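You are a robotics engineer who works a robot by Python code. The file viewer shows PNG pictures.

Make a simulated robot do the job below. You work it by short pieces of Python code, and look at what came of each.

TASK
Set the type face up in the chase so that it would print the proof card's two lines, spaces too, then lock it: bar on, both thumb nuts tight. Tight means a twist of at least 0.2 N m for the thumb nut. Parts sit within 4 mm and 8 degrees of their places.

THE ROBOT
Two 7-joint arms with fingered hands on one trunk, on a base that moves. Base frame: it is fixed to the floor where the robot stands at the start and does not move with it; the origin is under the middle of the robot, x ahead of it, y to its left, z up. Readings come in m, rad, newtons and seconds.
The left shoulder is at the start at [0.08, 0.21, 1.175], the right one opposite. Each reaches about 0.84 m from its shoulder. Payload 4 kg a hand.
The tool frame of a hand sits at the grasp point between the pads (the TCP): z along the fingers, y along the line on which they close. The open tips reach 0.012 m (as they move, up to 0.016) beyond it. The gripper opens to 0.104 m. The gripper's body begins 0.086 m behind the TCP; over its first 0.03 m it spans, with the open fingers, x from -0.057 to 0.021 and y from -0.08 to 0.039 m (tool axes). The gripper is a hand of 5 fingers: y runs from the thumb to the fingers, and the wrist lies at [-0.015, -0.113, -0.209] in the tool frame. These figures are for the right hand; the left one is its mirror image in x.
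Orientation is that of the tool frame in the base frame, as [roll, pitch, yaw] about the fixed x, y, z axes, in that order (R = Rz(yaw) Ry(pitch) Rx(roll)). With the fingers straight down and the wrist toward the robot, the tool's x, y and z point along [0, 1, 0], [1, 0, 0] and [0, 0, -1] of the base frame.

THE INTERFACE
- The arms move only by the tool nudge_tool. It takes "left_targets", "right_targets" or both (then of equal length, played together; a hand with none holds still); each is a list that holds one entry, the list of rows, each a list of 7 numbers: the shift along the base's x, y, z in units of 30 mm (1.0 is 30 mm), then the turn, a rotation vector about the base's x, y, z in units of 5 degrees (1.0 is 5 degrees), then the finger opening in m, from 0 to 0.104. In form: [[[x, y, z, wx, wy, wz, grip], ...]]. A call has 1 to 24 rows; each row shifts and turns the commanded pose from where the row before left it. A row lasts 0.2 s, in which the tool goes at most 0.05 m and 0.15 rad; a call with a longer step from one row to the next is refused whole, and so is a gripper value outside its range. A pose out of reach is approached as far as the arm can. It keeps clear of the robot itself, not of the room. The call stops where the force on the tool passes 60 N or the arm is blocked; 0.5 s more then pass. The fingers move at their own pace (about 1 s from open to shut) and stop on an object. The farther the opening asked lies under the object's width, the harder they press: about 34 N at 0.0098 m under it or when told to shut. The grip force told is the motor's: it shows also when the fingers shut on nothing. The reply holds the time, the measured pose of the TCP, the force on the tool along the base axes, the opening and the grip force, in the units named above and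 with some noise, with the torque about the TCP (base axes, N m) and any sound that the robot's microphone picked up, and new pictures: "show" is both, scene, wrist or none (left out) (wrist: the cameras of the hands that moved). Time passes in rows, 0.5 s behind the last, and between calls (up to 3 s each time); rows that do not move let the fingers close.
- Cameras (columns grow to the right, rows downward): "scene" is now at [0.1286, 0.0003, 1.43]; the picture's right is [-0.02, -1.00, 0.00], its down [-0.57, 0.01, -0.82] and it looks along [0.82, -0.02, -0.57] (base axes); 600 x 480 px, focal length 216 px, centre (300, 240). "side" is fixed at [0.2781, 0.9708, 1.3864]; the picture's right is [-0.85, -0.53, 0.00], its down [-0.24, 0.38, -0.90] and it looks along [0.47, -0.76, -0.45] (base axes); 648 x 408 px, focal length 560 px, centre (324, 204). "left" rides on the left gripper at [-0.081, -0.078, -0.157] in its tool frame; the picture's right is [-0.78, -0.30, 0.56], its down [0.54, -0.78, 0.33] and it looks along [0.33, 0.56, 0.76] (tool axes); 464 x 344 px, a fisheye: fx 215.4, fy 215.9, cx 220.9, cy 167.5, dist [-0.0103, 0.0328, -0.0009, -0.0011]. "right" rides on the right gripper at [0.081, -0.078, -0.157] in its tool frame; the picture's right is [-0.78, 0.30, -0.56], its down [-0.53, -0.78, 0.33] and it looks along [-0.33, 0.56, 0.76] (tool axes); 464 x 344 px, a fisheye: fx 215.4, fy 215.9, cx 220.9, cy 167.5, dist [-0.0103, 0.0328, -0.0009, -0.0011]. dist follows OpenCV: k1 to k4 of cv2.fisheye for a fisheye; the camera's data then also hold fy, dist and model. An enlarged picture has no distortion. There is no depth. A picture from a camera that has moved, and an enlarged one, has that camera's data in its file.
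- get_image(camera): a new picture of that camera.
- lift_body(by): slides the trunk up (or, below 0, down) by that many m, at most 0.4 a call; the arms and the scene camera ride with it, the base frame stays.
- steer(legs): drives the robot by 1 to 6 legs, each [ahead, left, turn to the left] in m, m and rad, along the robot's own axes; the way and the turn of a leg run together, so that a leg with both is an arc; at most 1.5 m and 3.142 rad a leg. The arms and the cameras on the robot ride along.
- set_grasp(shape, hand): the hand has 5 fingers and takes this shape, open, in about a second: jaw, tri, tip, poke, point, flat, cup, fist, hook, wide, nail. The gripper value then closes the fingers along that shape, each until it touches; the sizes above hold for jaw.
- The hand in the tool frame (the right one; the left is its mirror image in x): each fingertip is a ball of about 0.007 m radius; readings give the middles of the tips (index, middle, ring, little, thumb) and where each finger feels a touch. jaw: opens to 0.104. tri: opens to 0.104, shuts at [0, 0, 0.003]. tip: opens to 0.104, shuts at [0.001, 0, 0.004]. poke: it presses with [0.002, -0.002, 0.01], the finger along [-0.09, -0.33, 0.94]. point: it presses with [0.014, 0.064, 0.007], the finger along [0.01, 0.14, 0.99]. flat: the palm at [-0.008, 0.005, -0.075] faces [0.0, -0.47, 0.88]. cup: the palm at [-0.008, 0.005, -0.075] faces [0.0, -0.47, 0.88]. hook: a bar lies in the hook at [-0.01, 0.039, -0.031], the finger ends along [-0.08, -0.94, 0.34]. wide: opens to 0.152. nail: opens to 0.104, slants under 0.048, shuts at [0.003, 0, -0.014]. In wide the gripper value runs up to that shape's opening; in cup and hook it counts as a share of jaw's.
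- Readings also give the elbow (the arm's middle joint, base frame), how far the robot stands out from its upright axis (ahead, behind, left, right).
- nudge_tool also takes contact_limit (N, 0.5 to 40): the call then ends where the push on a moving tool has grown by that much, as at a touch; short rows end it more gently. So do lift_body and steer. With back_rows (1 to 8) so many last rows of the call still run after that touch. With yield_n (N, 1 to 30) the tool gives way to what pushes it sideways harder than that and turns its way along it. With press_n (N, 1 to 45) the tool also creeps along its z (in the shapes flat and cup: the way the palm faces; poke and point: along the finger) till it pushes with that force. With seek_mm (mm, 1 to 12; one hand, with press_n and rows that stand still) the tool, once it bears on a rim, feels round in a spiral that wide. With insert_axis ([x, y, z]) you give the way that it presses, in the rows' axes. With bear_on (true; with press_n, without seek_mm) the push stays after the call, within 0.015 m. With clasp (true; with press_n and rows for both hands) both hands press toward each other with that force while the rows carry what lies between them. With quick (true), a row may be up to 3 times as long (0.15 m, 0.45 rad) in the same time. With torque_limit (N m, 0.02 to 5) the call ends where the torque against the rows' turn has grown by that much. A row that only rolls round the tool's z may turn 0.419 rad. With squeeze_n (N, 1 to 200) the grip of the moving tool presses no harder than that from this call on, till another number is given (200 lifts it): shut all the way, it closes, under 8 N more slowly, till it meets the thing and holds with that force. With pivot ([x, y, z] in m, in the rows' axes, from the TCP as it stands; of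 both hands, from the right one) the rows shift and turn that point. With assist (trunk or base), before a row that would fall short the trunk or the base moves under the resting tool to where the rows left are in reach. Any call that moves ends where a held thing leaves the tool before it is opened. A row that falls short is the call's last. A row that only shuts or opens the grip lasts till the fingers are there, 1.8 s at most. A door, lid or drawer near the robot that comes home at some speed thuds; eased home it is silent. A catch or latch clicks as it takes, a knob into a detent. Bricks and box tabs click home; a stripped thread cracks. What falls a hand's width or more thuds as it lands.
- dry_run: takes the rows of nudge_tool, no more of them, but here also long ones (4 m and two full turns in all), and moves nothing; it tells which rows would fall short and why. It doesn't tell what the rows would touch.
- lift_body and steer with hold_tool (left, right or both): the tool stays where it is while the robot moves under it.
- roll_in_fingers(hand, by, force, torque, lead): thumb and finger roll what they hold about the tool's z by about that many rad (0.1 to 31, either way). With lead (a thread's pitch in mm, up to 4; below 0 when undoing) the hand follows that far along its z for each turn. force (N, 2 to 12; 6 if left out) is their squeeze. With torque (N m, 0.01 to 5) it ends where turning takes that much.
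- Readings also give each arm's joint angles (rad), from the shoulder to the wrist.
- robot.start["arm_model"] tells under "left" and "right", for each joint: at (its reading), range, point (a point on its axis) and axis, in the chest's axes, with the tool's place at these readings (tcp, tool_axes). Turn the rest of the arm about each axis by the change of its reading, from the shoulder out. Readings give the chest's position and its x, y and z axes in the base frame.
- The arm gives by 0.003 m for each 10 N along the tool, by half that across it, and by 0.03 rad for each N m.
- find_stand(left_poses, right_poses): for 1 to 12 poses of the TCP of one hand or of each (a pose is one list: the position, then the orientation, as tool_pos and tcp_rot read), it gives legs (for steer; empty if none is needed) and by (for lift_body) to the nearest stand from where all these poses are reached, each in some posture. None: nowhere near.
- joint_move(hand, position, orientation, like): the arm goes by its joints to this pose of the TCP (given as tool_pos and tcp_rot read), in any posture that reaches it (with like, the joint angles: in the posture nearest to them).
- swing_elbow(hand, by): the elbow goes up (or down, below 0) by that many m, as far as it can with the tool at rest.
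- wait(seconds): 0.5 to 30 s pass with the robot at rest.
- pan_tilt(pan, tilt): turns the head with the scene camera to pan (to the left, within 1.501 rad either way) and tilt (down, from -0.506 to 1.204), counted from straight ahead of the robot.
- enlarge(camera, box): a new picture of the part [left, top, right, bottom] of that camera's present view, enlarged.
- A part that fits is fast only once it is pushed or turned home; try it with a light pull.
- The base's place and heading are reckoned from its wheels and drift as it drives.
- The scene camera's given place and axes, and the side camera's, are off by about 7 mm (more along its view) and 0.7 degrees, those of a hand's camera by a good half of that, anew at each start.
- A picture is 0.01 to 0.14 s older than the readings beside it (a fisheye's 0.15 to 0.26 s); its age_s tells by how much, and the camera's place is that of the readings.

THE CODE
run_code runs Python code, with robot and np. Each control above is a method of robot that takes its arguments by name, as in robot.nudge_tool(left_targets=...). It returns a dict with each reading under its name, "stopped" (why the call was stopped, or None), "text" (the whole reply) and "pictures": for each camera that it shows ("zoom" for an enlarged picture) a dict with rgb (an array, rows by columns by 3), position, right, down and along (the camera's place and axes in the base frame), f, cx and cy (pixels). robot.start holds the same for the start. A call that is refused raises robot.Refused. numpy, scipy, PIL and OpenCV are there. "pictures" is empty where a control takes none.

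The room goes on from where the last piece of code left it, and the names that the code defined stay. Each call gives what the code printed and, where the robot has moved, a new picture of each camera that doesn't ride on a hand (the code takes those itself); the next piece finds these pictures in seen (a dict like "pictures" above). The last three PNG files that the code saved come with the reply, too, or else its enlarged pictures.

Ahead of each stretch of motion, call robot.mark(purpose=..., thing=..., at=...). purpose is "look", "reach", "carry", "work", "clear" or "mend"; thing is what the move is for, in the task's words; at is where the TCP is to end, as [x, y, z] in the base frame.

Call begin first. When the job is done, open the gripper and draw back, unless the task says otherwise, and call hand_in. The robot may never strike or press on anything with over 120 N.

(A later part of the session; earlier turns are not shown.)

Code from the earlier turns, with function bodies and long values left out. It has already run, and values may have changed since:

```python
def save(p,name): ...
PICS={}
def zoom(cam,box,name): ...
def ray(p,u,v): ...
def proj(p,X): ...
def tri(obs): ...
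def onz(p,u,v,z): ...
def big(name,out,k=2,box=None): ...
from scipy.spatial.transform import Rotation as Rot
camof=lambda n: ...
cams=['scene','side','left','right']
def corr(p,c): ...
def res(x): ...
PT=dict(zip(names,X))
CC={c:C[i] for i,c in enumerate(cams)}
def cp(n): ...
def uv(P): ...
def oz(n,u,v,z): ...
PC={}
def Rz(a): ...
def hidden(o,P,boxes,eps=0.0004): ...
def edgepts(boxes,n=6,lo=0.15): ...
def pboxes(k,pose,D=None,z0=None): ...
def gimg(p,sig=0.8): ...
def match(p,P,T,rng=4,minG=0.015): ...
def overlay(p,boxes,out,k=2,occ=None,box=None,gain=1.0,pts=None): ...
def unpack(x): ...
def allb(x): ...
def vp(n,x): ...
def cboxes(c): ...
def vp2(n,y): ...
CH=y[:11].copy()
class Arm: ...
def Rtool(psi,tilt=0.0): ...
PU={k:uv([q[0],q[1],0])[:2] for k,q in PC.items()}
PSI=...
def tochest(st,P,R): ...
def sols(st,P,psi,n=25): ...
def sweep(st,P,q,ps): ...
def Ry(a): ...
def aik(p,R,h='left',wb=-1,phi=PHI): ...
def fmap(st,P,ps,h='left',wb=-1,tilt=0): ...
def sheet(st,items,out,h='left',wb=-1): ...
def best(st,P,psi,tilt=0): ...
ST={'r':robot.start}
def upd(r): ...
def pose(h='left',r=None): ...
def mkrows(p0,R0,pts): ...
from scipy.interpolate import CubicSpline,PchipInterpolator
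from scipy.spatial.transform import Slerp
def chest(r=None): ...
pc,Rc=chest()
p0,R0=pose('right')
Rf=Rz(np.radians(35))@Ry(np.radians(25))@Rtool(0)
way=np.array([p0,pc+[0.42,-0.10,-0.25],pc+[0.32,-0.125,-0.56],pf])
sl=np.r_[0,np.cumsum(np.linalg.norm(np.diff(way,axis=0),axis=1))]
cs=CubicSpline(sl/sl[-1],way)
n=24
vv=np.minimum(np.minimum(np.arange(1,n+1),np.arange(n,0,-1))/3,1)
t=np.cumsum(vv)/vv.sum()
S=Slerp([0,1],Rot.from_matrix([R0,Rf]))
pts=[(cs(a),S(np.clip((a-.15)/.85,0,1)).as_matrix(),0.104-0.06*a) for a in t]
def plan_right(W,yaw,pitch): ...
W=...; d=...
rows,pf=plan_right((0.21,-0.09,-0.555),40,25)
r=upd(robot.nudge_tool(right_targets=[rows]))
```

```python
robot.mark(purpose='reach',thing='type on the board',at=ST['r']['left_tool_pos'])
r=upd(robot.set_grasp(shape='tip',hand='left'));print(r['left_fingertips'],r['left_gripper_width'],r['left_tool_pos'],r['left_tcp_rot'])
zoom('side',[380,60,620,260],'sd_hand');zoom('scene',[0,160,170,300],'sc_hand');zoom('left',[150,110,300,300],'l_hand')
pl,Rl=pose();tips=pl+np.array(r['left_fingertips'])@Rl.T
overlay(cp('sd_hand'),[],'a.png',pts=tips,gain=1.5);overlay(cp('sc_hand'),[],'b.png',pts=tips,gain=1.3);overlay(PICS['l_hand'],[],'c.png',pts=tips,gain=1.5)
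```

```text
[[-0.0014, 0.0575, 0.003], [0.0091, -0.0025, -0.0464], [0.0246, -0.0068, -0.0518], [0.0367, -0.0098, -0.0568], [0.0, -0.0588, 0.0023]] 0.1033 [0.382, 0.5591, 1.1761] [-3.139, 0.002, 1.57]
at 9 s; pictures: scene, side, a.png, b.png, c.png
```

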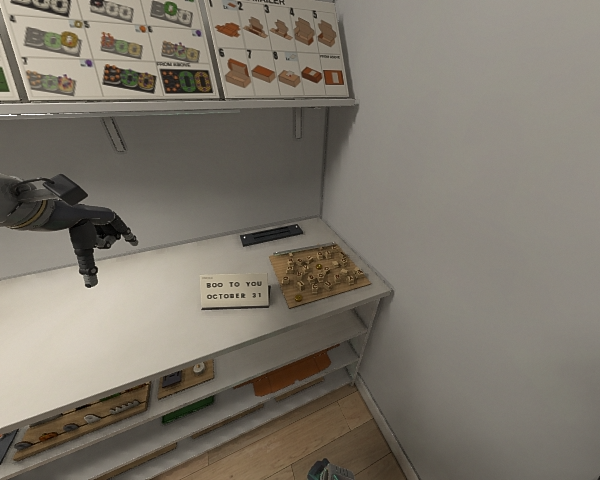

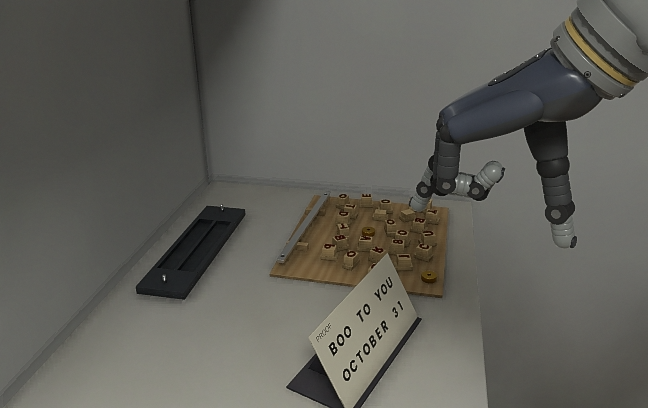

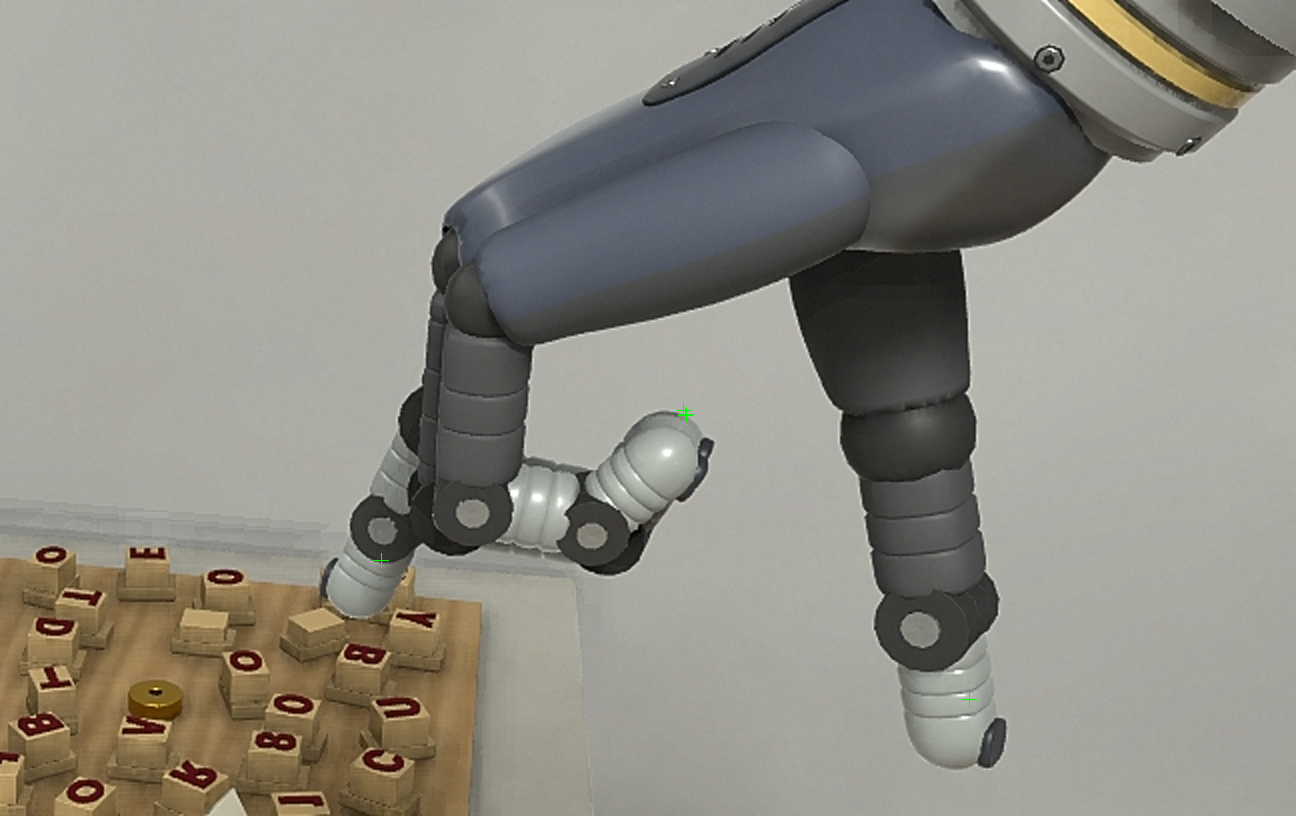

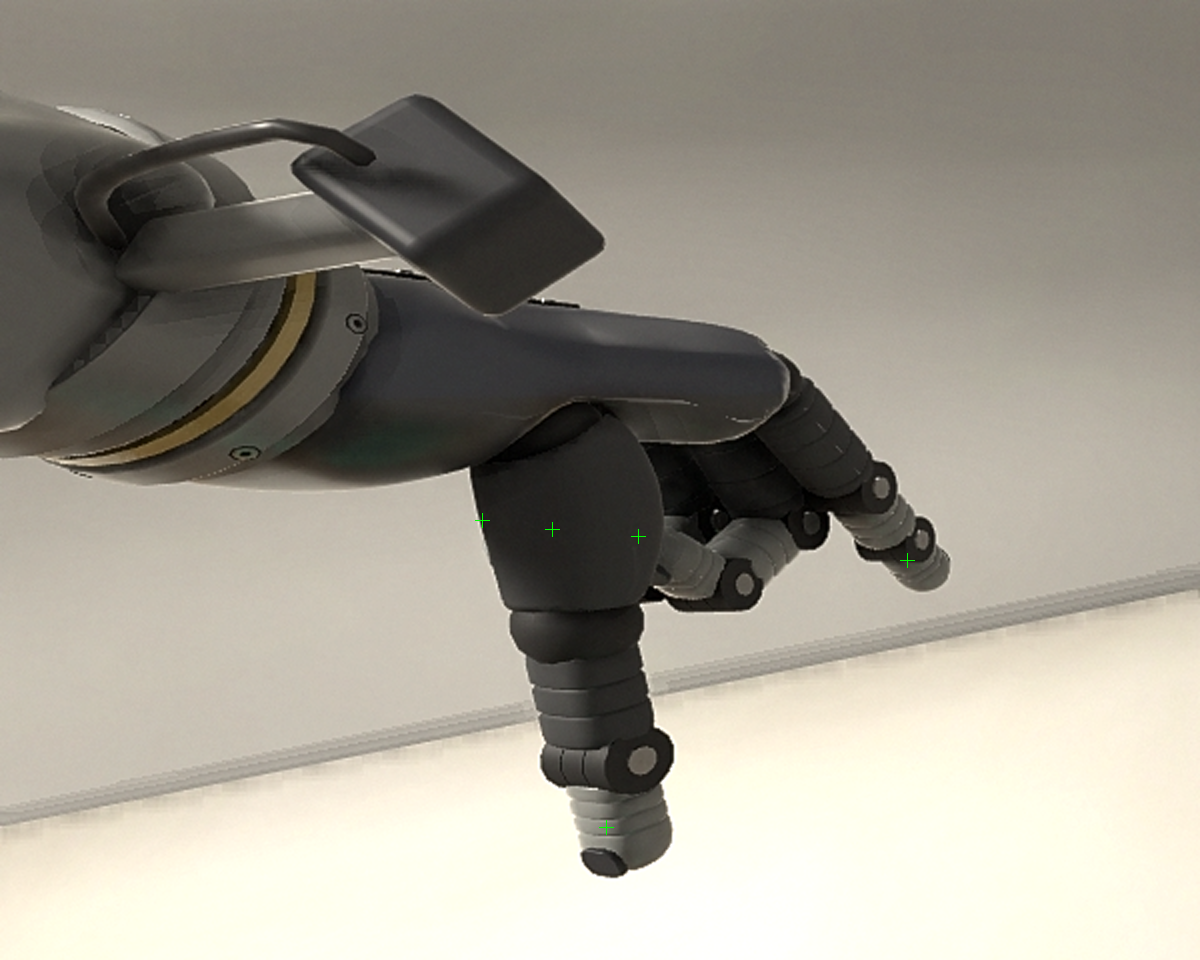

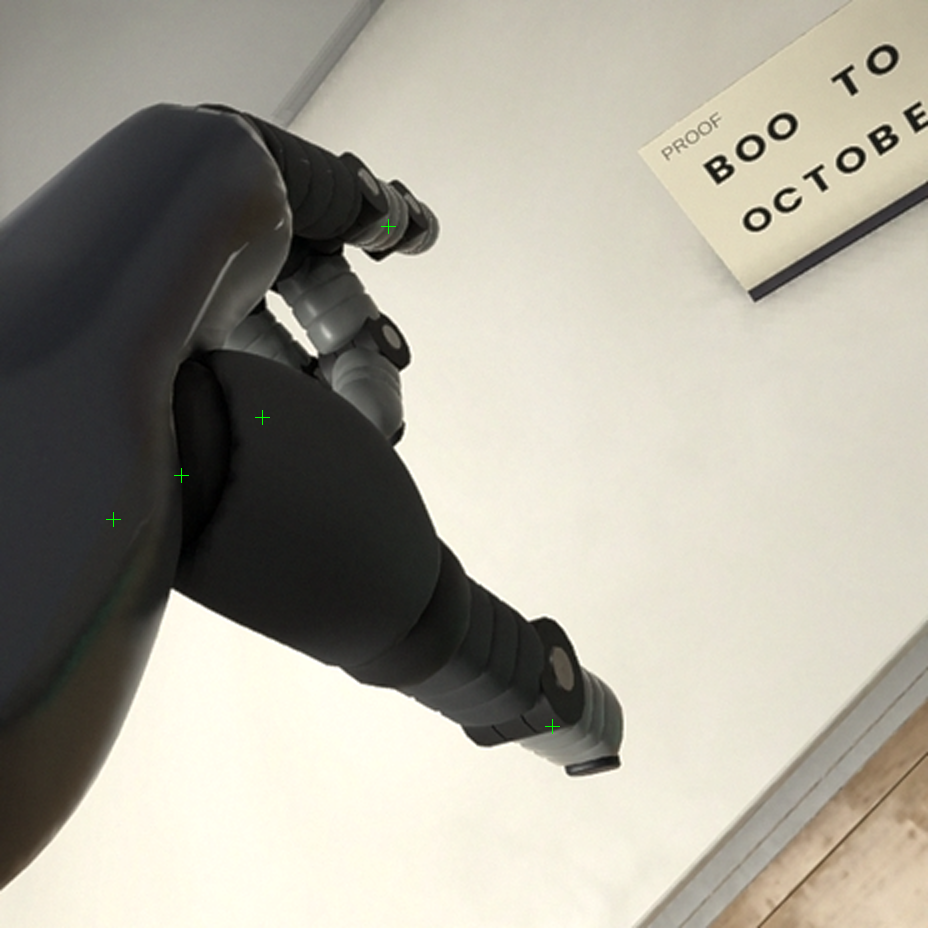

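```python
PSI.update({'O5':-108,'O6':-108,'O2':-166,'S2':-139})
PH3=np.radians(np.arange(20,151,5.))
def pathmargin(st,P0,psi0,P1,psi1,tilt=0,n=12,rng=None):
    M=[]
    for a in np.linspace(0,1,n):
        o=aik(*tochest(st,np.array(P0)*(1-a)+np.array(P1)*a+[0,0,0.04*np.sin(np.pi*a)**.5 if 0<a<1 else 0],Rtool(np.radians(psi0*(1-a)+psi1*a),np.radians(tilt))),'left',-1,PH3)
        if o is None:return -1,None
        M.append(np.minimum(np.minimum(o[1],-o[0][:,5]-0.1),o[0][:,3]-0.2))
    M=np.array(M);ph=M.min(0).argmax()
    V=M[0]
    for m in M[1:]:
        V=np.minimum(m,np.max([np.roll(V,k) for k in(-2,-1,0,1,2)],0))
    return V.max(),(M.min(0).max(),np.degrees(PH3[ph]))
for st in[(0.24,-0.02,-45,1.22),(0.24,-0.02,-55,1.22),(0.24,0.02,-55,1.22),(0.24,0.02,-55,1.27),(0.24,-0.02,-50,1.27),(0.24,0.05,-65,1.25),(0.22,0.0,-55,1.175)]:
    ms={k:pathmargin(st,(*PU[k],0.87),PSI[k],(1.02,-0.03,0.87),0) for k in PSI}
    print(st,[(k,round(float(v[0]),2),np.round(v[1],2).tolist() if v[1] else None) for k,v in ms.items() if v[0]<0.2])
    print('    T1 tilt',[(tl,round(float(pathmargin(st,(*PU['T1'],0.87),-247,(1.0,-0.06,0.87),0,tl)[0]),2)) for tl in(-20,-10,10,20)])
```

```text
(0.24, -0.02, -45, 1.22) [('T1', 0.01, [0.01, 95.0]), ('O6', 0.19, [0.18, 125.0]), ('U', 0.1, [0.1, 95.0])]
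    T1 tilt [(-20, -0.07), (-10, 0.18), (10, -0.03), (20, -0.01)]
(0.24, -0.02, -55, 1.22) [('T1', 0.06, [0.06, 95.0]), ('O5', 0.08, [0.08, 130.0]), ('O6', -0.03, [-0.03, 135.0]), ('1', 0.12, [0.12, 125.0]), ('C', 0.19, [0.19, 125.0]), ('U', 0.04, [0.04, 90.0])]
    T1 tilt [(-20, 0.19), (-10, 0.23), (10, -0.04), (20, -0.02)]
(0.24, 0.02, -55, 1.22) [('T1', 0.06, [0.06, 95.0]), ('O5', 0.15, [0.15, 125.0]), ('O6', 0.05, [0.04, 130.0]), ('U', 0.07, [0.07, 90.0])]
    T1 tilt [(-20, 0.14), (-10, 0.22), (10, -0.03), (20, -0.02)]
(0.24, 0.02, -55, 1.27) [('T1', 0.02, [0.02, 100.0]), ('O5', 0.19, [0.15, 120.0]), ('O6', 0.09, [0.04, 130.0]), ('U', 0.11, [0.11, 85.0])]
    T1 tilt [(-20, -0.09), (-10, 0.2), (10, -0.04), (20, -0.01)]
(0.24, -0.02, -50, 1.27) [('T1', 0.01, [0.01, 100.0]), ('O6', 0.12, [0.07, 125.0]), ('U', 0.12, [0.12, 85.0])]
    T1 tilt [(-20, -0.1), (-10, 0.19), (10, -0.04), (20, -0.01)]
(0.24, 0.05, -65, 1.25) [('T1', 0.06, [0.06, 95.0]), ('O5', 0.01, [0.01, 130.0]), ('R', 0.17, [0.15, 125.0]), ('O6', -0.08, [-0.09, 135.0]), ('1', 0.08, [0.08, 130.0]), ('C', 0.13, [0.13, 125.0]), ('U', 0.07, [0.07, 85.0])]
    T1 tilt [(-20, 0.16), (-10, 0.24), (10, -0.03), (20, -0.01)]
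(0.22, 0.0, -55, 1.175) [('T1', 0.01, [0.01, 100.0]), ('O5', 0.09, [0.09, 125.0]), ('O6', -0.02, [-0.03, 135.0]), ('1', 0.17, [0.17, 125.0]), ('U', 0.1, [0.1, 100.0])]
    T1 tilt [(-20, 0.02), (-10, 0.16), (10, -0.03), (20, -0.01)]
at 9 s; pictures: none, as the robot has not moved
```

```python
for st in[(0.235,0.0,-45,1.175),(0.235,-0.02,-42,1.175),(0.235,-0.01,-45,1.23)]:
    ms={k:pathmargin(st,(*PU[k],0.87),PSI[k],(1.02,-0.03,0.87),0,-10 if k=='T1' else 0) for k in PSI}
    print(st,[(k,round(float(v[0]),2),np.round(v[1],2).tolist() if v[1] else None) for k,v in ms.items() if v[0]<0.25],aik(*tochest(st,(1.036,-.1,.87),Rtool(0)))[0][0,3])
p=zoom('scene',[265,235,385,331],'sc_b2');print({a:b for a,b in p.items() if a!='rgb'})
p=zoom('left',[300,0,464,200],'l_b2')
BX=[b for k in PC for b in pboxes(k,PC[k])]
overlay(cp('sc_b2'),BX,'a.png',pts=[PT[k] for k in PT]);overlay(cp('l_b2'),BX+cboxes(CH),'b.png',pts=[PT[k] for k in PT])
```

```text
(0.235, 0.0, -45, 1.175) [('T1', 0.15, [0.1, 120.0]), ('O6', 0.2, [0.2, 125.0]), ('U', 0.13, [0.13, 100.0])] 0.8750465418210259
(0.235, -0.02, -42, 1.175) [('T1', 0.14, [0.1, 120.0]), ('O6', 0.23, [0.23, 125.0]), ('U', 0.14, [0.14, 100.0])] 0.8639115876796
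(0.235, -0.01, -45, 1.23) [('T1', 0.16, [0.15, 115.0]), ('O6', 0.22, [0.18, 120.0]), ('U', 0.13, [0.13, 95.0])] 0.807274489614272
{'position': array([0.0662, 0.2011, 1.4299]), 'right': array([-0.0215, -0.9998,  0.0014]), 'down': array([-0.5645,  0.011 , -0.8253]), 'along': array([ 0.8251, -0.0186, -0.5646]), 'f': 1078.9, 'cx': 175.0, 'cy': 25.0, 'age_s': 0.049}
at 9 s; pictures: l_b2.png, a.png, b.png
```

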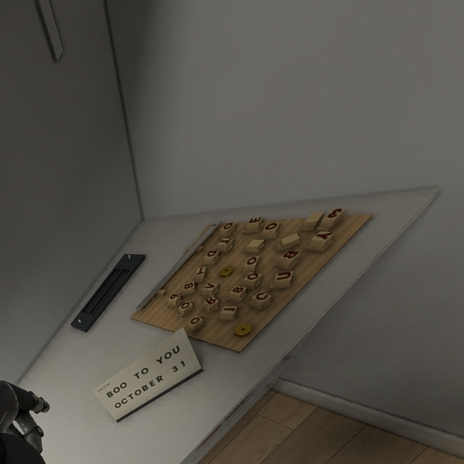

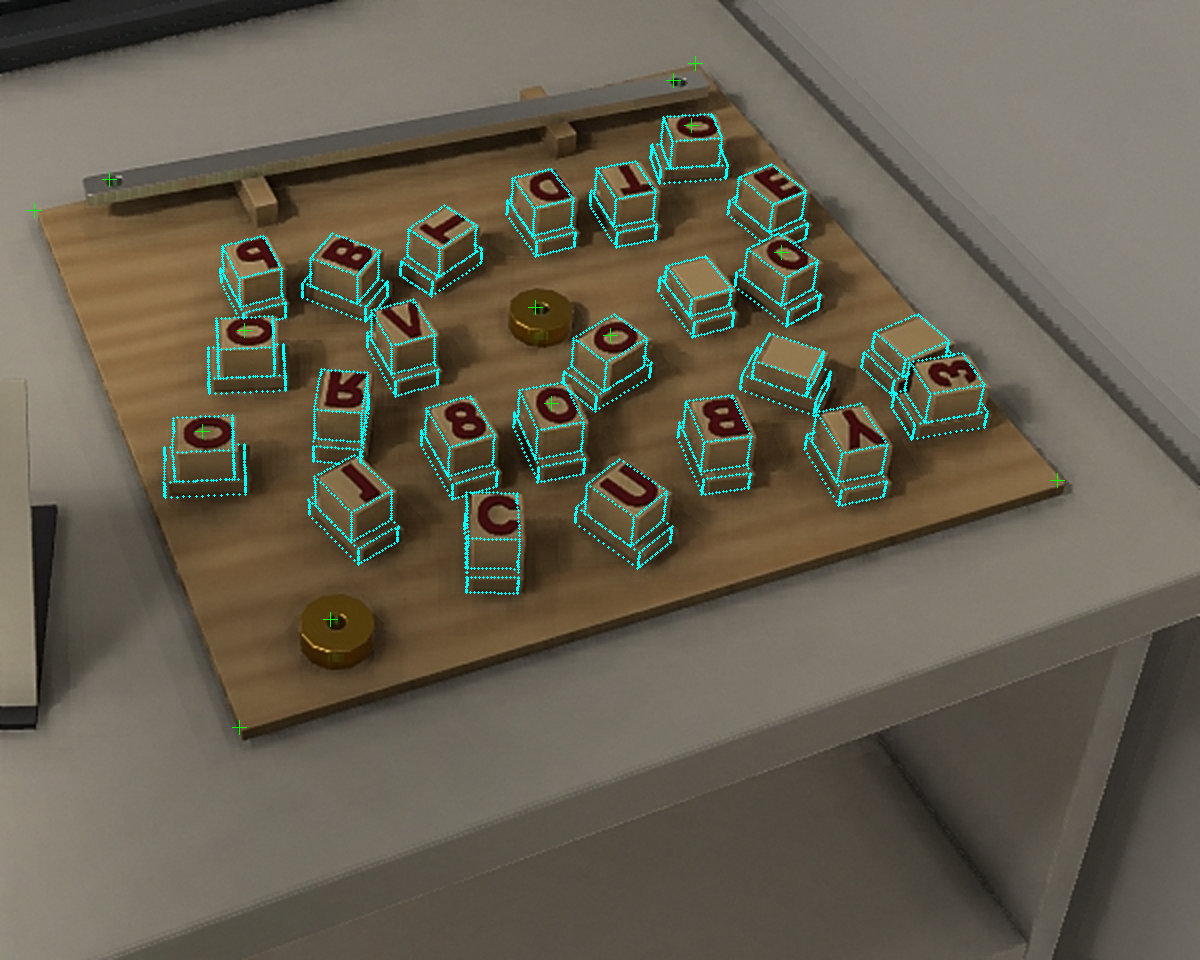

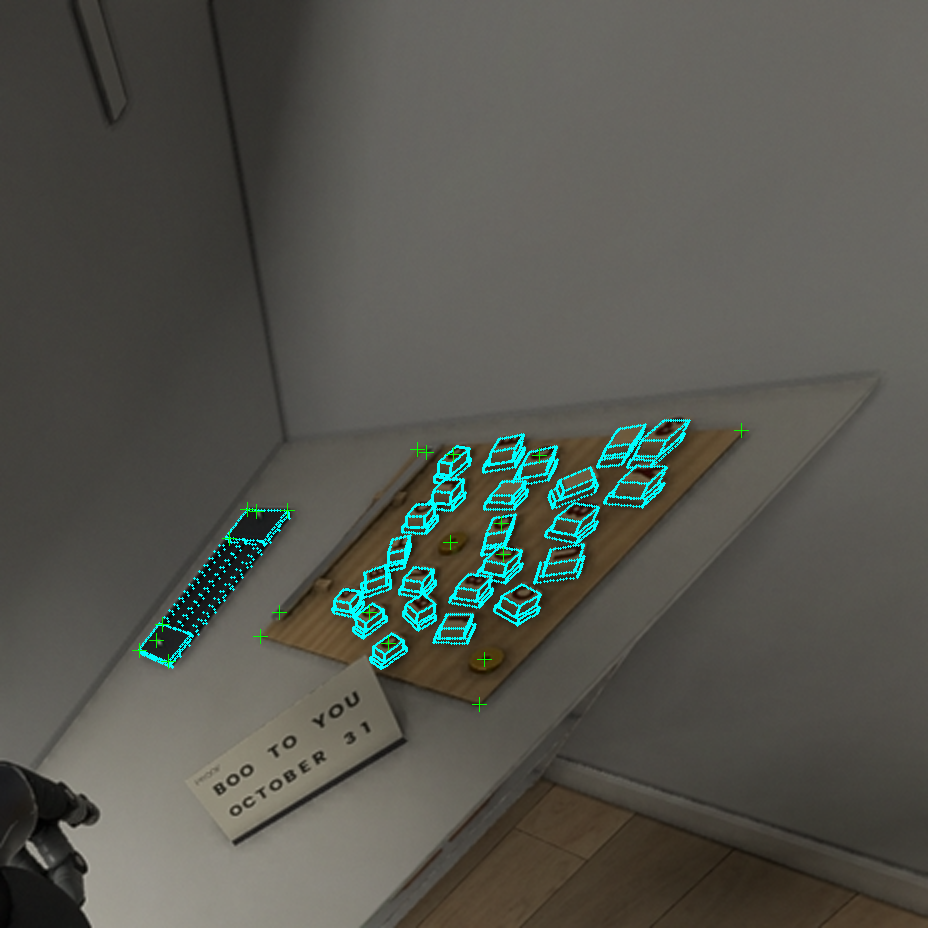

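```python
robot.mark(purpose='reach',thing='type on the board',at=[0.774,0.217,1.176])
r=upd(robot.steer(legs=[[0.236,-0.0785,-0.419]]))
print(r['text']);pc,Rc=chest();print(uv(pc),np.degrees(np.arctan2(Rc[1,0],Rc[0,0]))-20)
```

```text
t: 11.5
left_tool_pos: [0.7017, 0.2234, 1.1765]
left_tcp_rot: [-3.14, 0.0, 1.154]
left_wrist_force: [0.3, 0.3, 0.5]
left_moment: [0.01, -0.01, 0.02]
left_gripper_width: 0.1041
left_gripper_force: 0.1
left_shape: tip
left_fingertips: [[-0.0013, 0.0582, 0.0021], [0.0091, -0.0037, -0.0474], [0.0262, -0.0068, -0.0551], [0.0362, -0.0093, -0.0623], [-0.0001, -0.0599, 0.0023]]
left_joint angles: [1.147, 1.525, -0.62, 1.707, 1.314, -1.936, 0.358]
left_elbow: [0.5256, 0.443, 1.1445]
right_tool_pos: [0.3215, -0.0753, 0.3824]
right_tcp_rot: [-2.706, 0.001, 1.852]
right_wrist_force: [-0.1, 0.1, -0.4]
right_moment: [-0.02, 0.0, -0.01]
right_gripper_width: 0.0439
right_gripper_force: 0.1
right_shape: jaw
right_fingertips: [[0.0053, 0.0294, 0.003], [-0.0103, 0.0288, 0.0038], [-0.0263, 0.0304, -0.0002], [-0.0418, 0.0314, -0.0126], [-0.0005, -0.0292, 0.0034]]
right_joint angles: [-1.321, 0.344, 2.018, 0.375, -0.483, -0.213, -0.951]
right_elbow: [0.1942, -0.0508, 0.8939]
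trunk travel left (down, up): [-0.55, 0.29]
robot x, y, heading: [0.1537, 0.0757, -0.42]
stands out: [0.511, 0.27, 0.559, 0.287]
chest position: [0.1544, 0.0765, 1.1744]
chest axes: [[0.9145, -0.4045, -0.0014], [0.4045, 0.9145, -0.0015], [0.0019, 0.0007, 1.0]]
head pan, tilt: [-0.021, 0.599]
[0.1713 0.0191 1.1744] -43.86074151244971
at 11 s; pictures: scene, side
```

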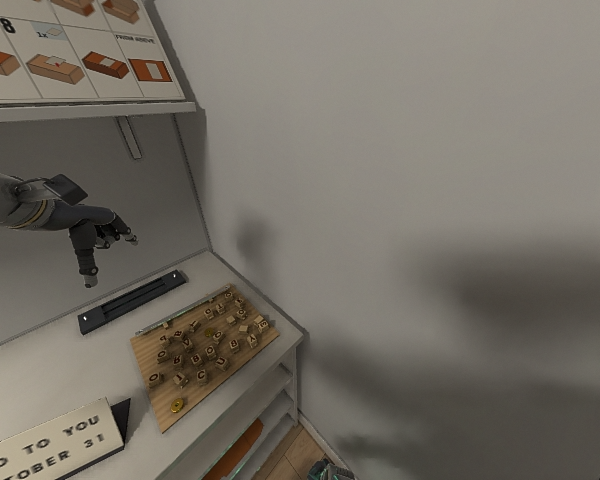

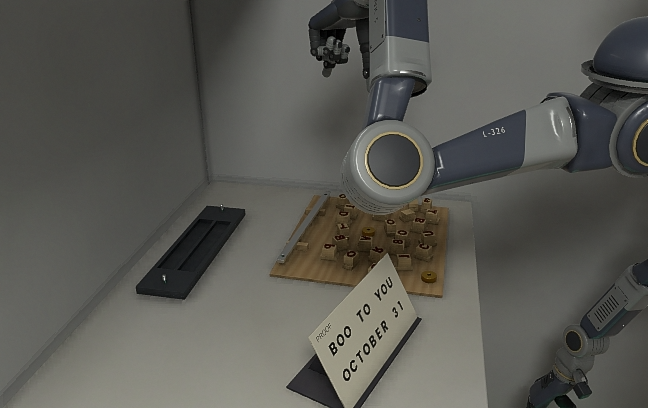

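```python
def zoomS(cam,box,name):
    p=zoom(cam,box,name);p['tool']=pose();return p
r=robot.get_image(camera='right');save(r['pictures']['right'],'a.png')
r=robot.get_image(camera='left');save(r['pictures']['left'],'b.png');print({a:b for a,b in r['pictures']['left'].items() if a!='rgb'})
```

```text
{'position': array([0.5994, 0.1811, 1.3352]), 'right': array([-0.5861, -0.5914, -0.5537]), 'down': array([-0.4958,  0.8024, -0.3322]), 'along': array([ 0.6408,  0.0799, -0.7636]), 'f': 215.4, 'cx': 220.9, 'cy': 167.5, 'fy': 215.9, 'dist': array([-0.0103,  0.0328, -0.0009, -0.0011]), 'model': 'fisheye', 'age_s': 0.239}
at 11 s; pictures: a.png, b.png
```

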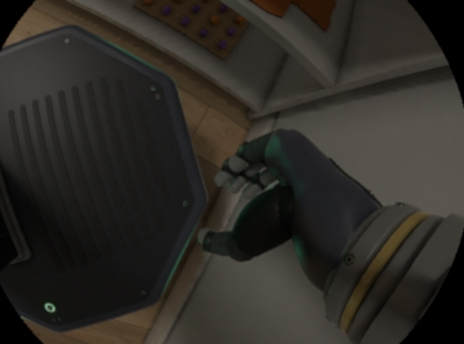

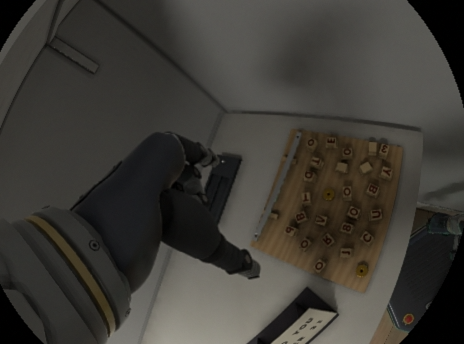

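```python
zoomS('left',[245,120,345,220],'l_c1a');zoomS('left',[310,125,410,225],'l_c1b');zoomS('left',[280,195,385,300],'l_c1c')
p=zoom('right',[20,0,300,280],'r_gap');big('r_gap','a.png');big('l_c1b','b.png')
```

```text
at 11 s; pictures: r_gap.png, a.png, b.png
```

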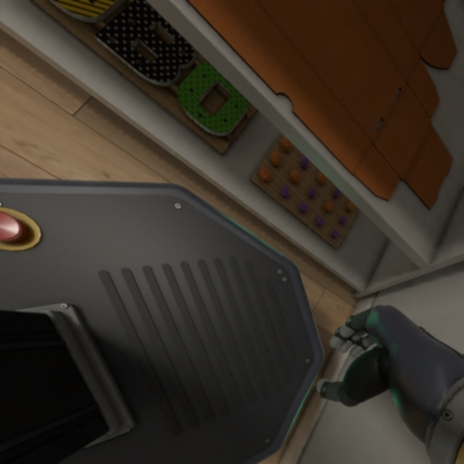

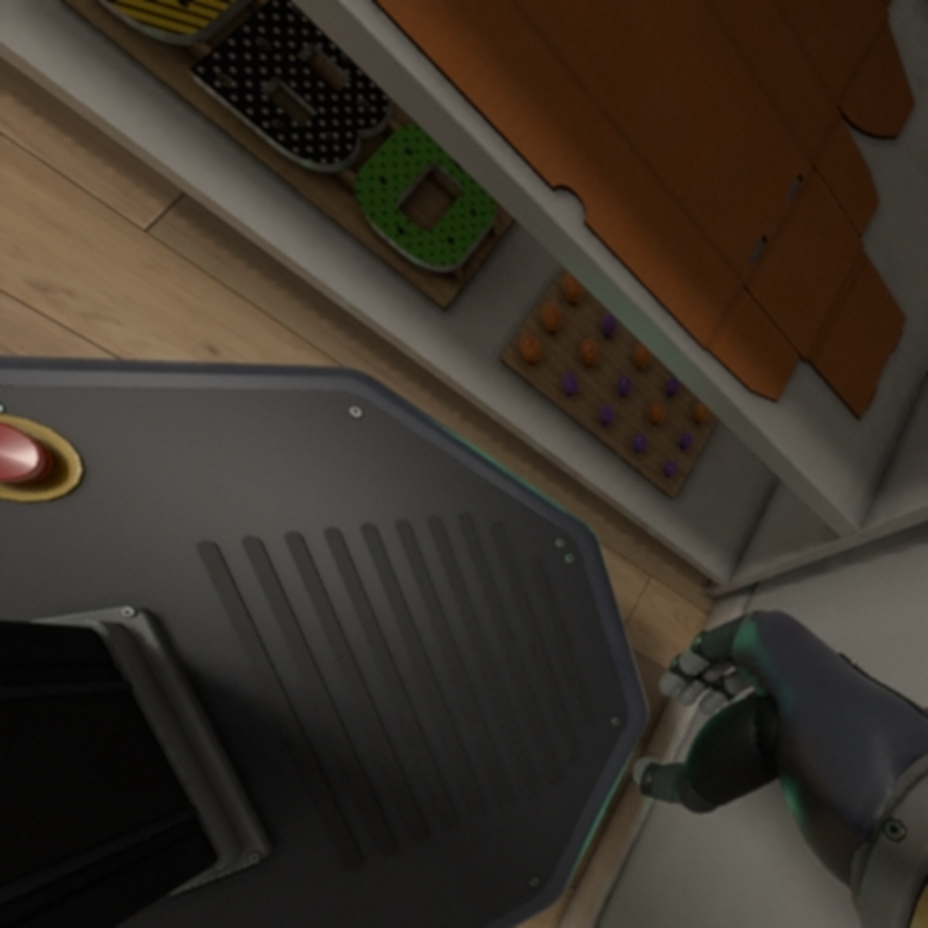

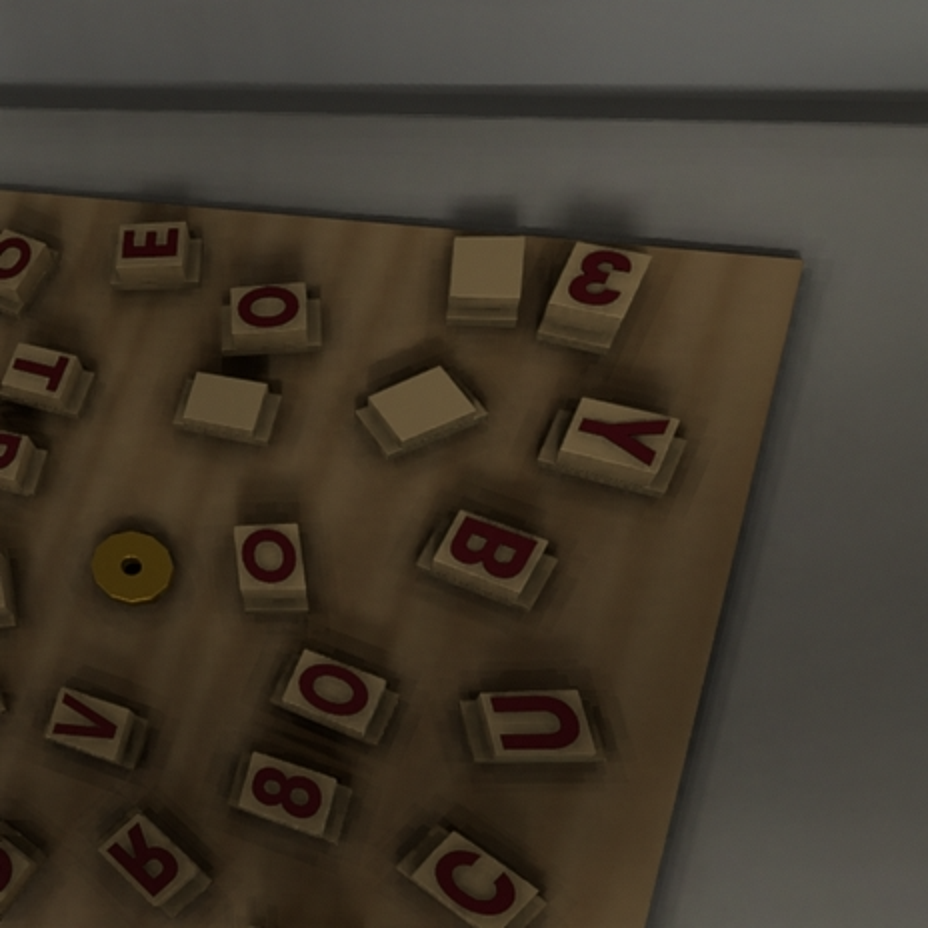

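```python
print('cab floor',[uv(oz('r_gap',*q,0)) for q in[(0,58),(400,362),(712,597)]])
for z in(0.15,0.2):print('base',[uv(oz('r_gap',*q,z)) for q in[(360,368),(480,445),(592,525),(650,712),(560,895)]])
print('skirt',[uv(oz('r_gap',*q,0)) for q in[(705,615),(560,920)]])
print('table right edge',[uv(oz('l_c1b',*q,.84)) for q in[(0,108),(920,123)]],'dark strip end',[uv(oz('l_c1b',*q,.84)) for q in[(0,84),(920,92)]])
```

```text
cab floor [array([0.557 , 0.6177, 0.    ]), array([0.5512, 0.255 , 0.    ]), array([ 0.5457, -0.3243,  0.    ])]
base [array([0.4469, 0.1791, 0.15  ]), array([0.4546, 0.0671, 0.15  ]), array([ 0.455 , -0.0725,  0.15  ]), array([ 0.2807, -0.2591,  0.15  ]), array([ 0.0266, -0.2638,  0.15  ])]
base [array([0.426 , 0.1449, 0.2   ]), array([0.4327, 0.0467, 0.2   ]), array([ 0.433 , -0.0757,  0.2   ]), array([ 0.2802, -0.2394,  0.2   ]), array([ 0.0573, -0.2435,  0.2   ])]
skirt [array([ 0.5052, -0.3286,  0.    ]), array([-0.1045, -0.3461,  0.    ])]
table right edge [array([ 0.8171, -0.3188,  0.84  ]), array([ 0.5435, -0.324 ,  0.84  ])] dark strip end [array([ 0.8206, -0.331 ,  0.84  ]), array([ 0.5448, -0.3347,  0.84  ])]
at 11 s; pictures: none, as the robot has not moved
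```

```python
r=upd(robot.steer(legs=[[0.066,0.025,0.0]]))
print(r['stopped']);pc,Rc=chest();print(uv(pc),np.degrees(np.arctan2(Rc[1,0],Rc[0,0]))-20)
r=upd(robot.pan_tilt(pan=0.66,tilt=0.85));print(r['text'])
```

```text
None
[ 0.2364 -0.0091  1.1747] -43.88401900877348
t: 14.6
left_tool_pos: [0.7738, 0.2199, 1.1759]
left_tcp_rot: [-3.14, 0.0, 1.154]
left_wrist_force: [-0.5, -0.6, -0.3]
left_moment: [0.04, -0.03, -0.01]
left_gripper_width: 0.1041
left_gripper_force: 0.1
left_shape: tip
left_fingertips: [[-0.0013, 0.0582, 0.0021], [0.0091, -0.0037, -0.0474], [0.0254, -0.0087, -0.0551], [0.0362, -0.0093, -0.0623], [-0.0001, -0.0599, 0.0023]]
left_joint angles: [1.147, 1.525, -0.62, 1.707, 1.314, -1.936, 0.358]
left_elbow: [0.5958, 0.4381, 1.1453]
right_tool_pos: [0.3911, -0.0783, 0.3829]
right_tcp_rot: [-2.706, 0.001, 1.852]
right_wrist_force: [0.4, -0.6, 0.6]
right_moment: [0.03, 0.0, 0.0]
right_gripper_width: 0.0439
right_gripper_force: 0.0
right_shape: jaw
right_fingertips: [[0.0053, 0.0294, 0.003], [-0.0103, 0.0288, 0.0038], [-0.0263, 0.0304, -0.0002], [-0.0418, 0.0314, -0.0126], [-0.0005, -0.0292, 0.0034]]
right_joint angles: [-1.319, 0.344, 2.018, 0.375, -0.482, -0.213, -0.951]
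right_elbow: [0.2623, -0.0595, 0.8961]
trunk travel left (down, up): [-0.55, 0.29]
robot x, y, heading: [0.2228, 0.0704, -0.417]
stands out: [0.511, 0.27, 0.559, 0.287]
chest position: [0.2253, 0.0722, 1.1747]
chest axes: [[0.9144, -0.4049, -0.0017], [0.4049, 0.9144, -0.0014], [0.0021, 0.0006, 1.0]]
head pan, tilt: [0.66, 0.848]
at 15 s; pictures: scene, side
```

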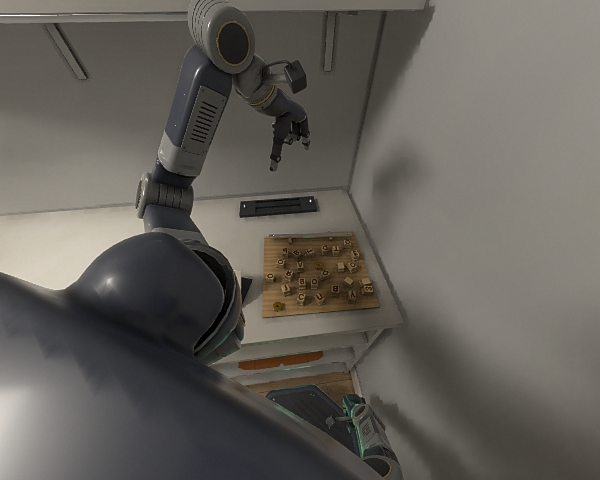

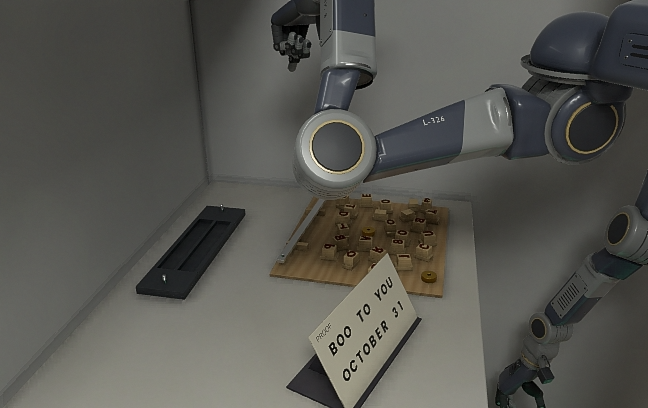

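```python
zoom('scene',[258,225,358,305],'sc_d1');zoom('scene',[290,240,390,320],'sc_d2');zoom('scene',[228,170,328,250],'sc_dch')
r=robot.get_image(camera='left');save(r['pictures']['left'],'l0.png')
def Rcam(p): 
    U,_,V=np.linalg.svd(np.array([p['right'],p['down'],p['along']]).T);return U@V
def corr2(p,c):
    R=Rcam(p);q=dict(p);q['position']=np.array(p['position'])+R@c[:3];R=R@Rot.from_rotvec(c[3:]).as_matrix()
    q['right'],q['down'],q['along']=R.T;return q
MT={}
for c,n in zip(cams,['sc_board','sd_board','l_board','r_board']):
    R=Rcam(PICS[n]);MT[c]=np.r_[R.T@CC[c][:3],R.T@CC[c][3:]]
def cp(n): return corr2(PICS[n],MT[camof(n)])
def fishpix(X):
    p=robot.get_image(camera='left')['pictures']['left'];p=corr2(p,MT['left']);d=(np.atleast_2d(X)-p['position'])@Rcam(p)
    rr=np.hypot(d[:,0],d[:,1]);th=np.arctan2(rr,d[:,2]);k=p['dist'];td=th*(1+k[0]*th**2+k[1]*th**4+k[2]*th**6+k[3]*th**8)
    return np.c_[p['cx']+p['f']*td*d[:,0]/rr,p['cy']+p['fy']*td*d[:,1]/rr]
def lzoom(X,half,name):
    u,v=fishpix(X)[0];u=np.clip(u,half,464-half);v=np.clip(v,half,344-half)
    return zoomS('left',[int(u-half),int(v-half),int(u+half),int(v+half)],name)
for i,k in enumerate(['T2','B2','R']): lzoom([*PC[k][:2],.86],50,'l_d%d'%i)
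overlay(cp('sc_d1'),BX,'a.png');overlay(cp('l_d1'),BX,'b.png',gain=2);overlay(cp('sc_dch'),cboxes(CH),'c.png',gain=1.5)
```

```text
at 15 s; pictures: a.png, b.png, c.png
```

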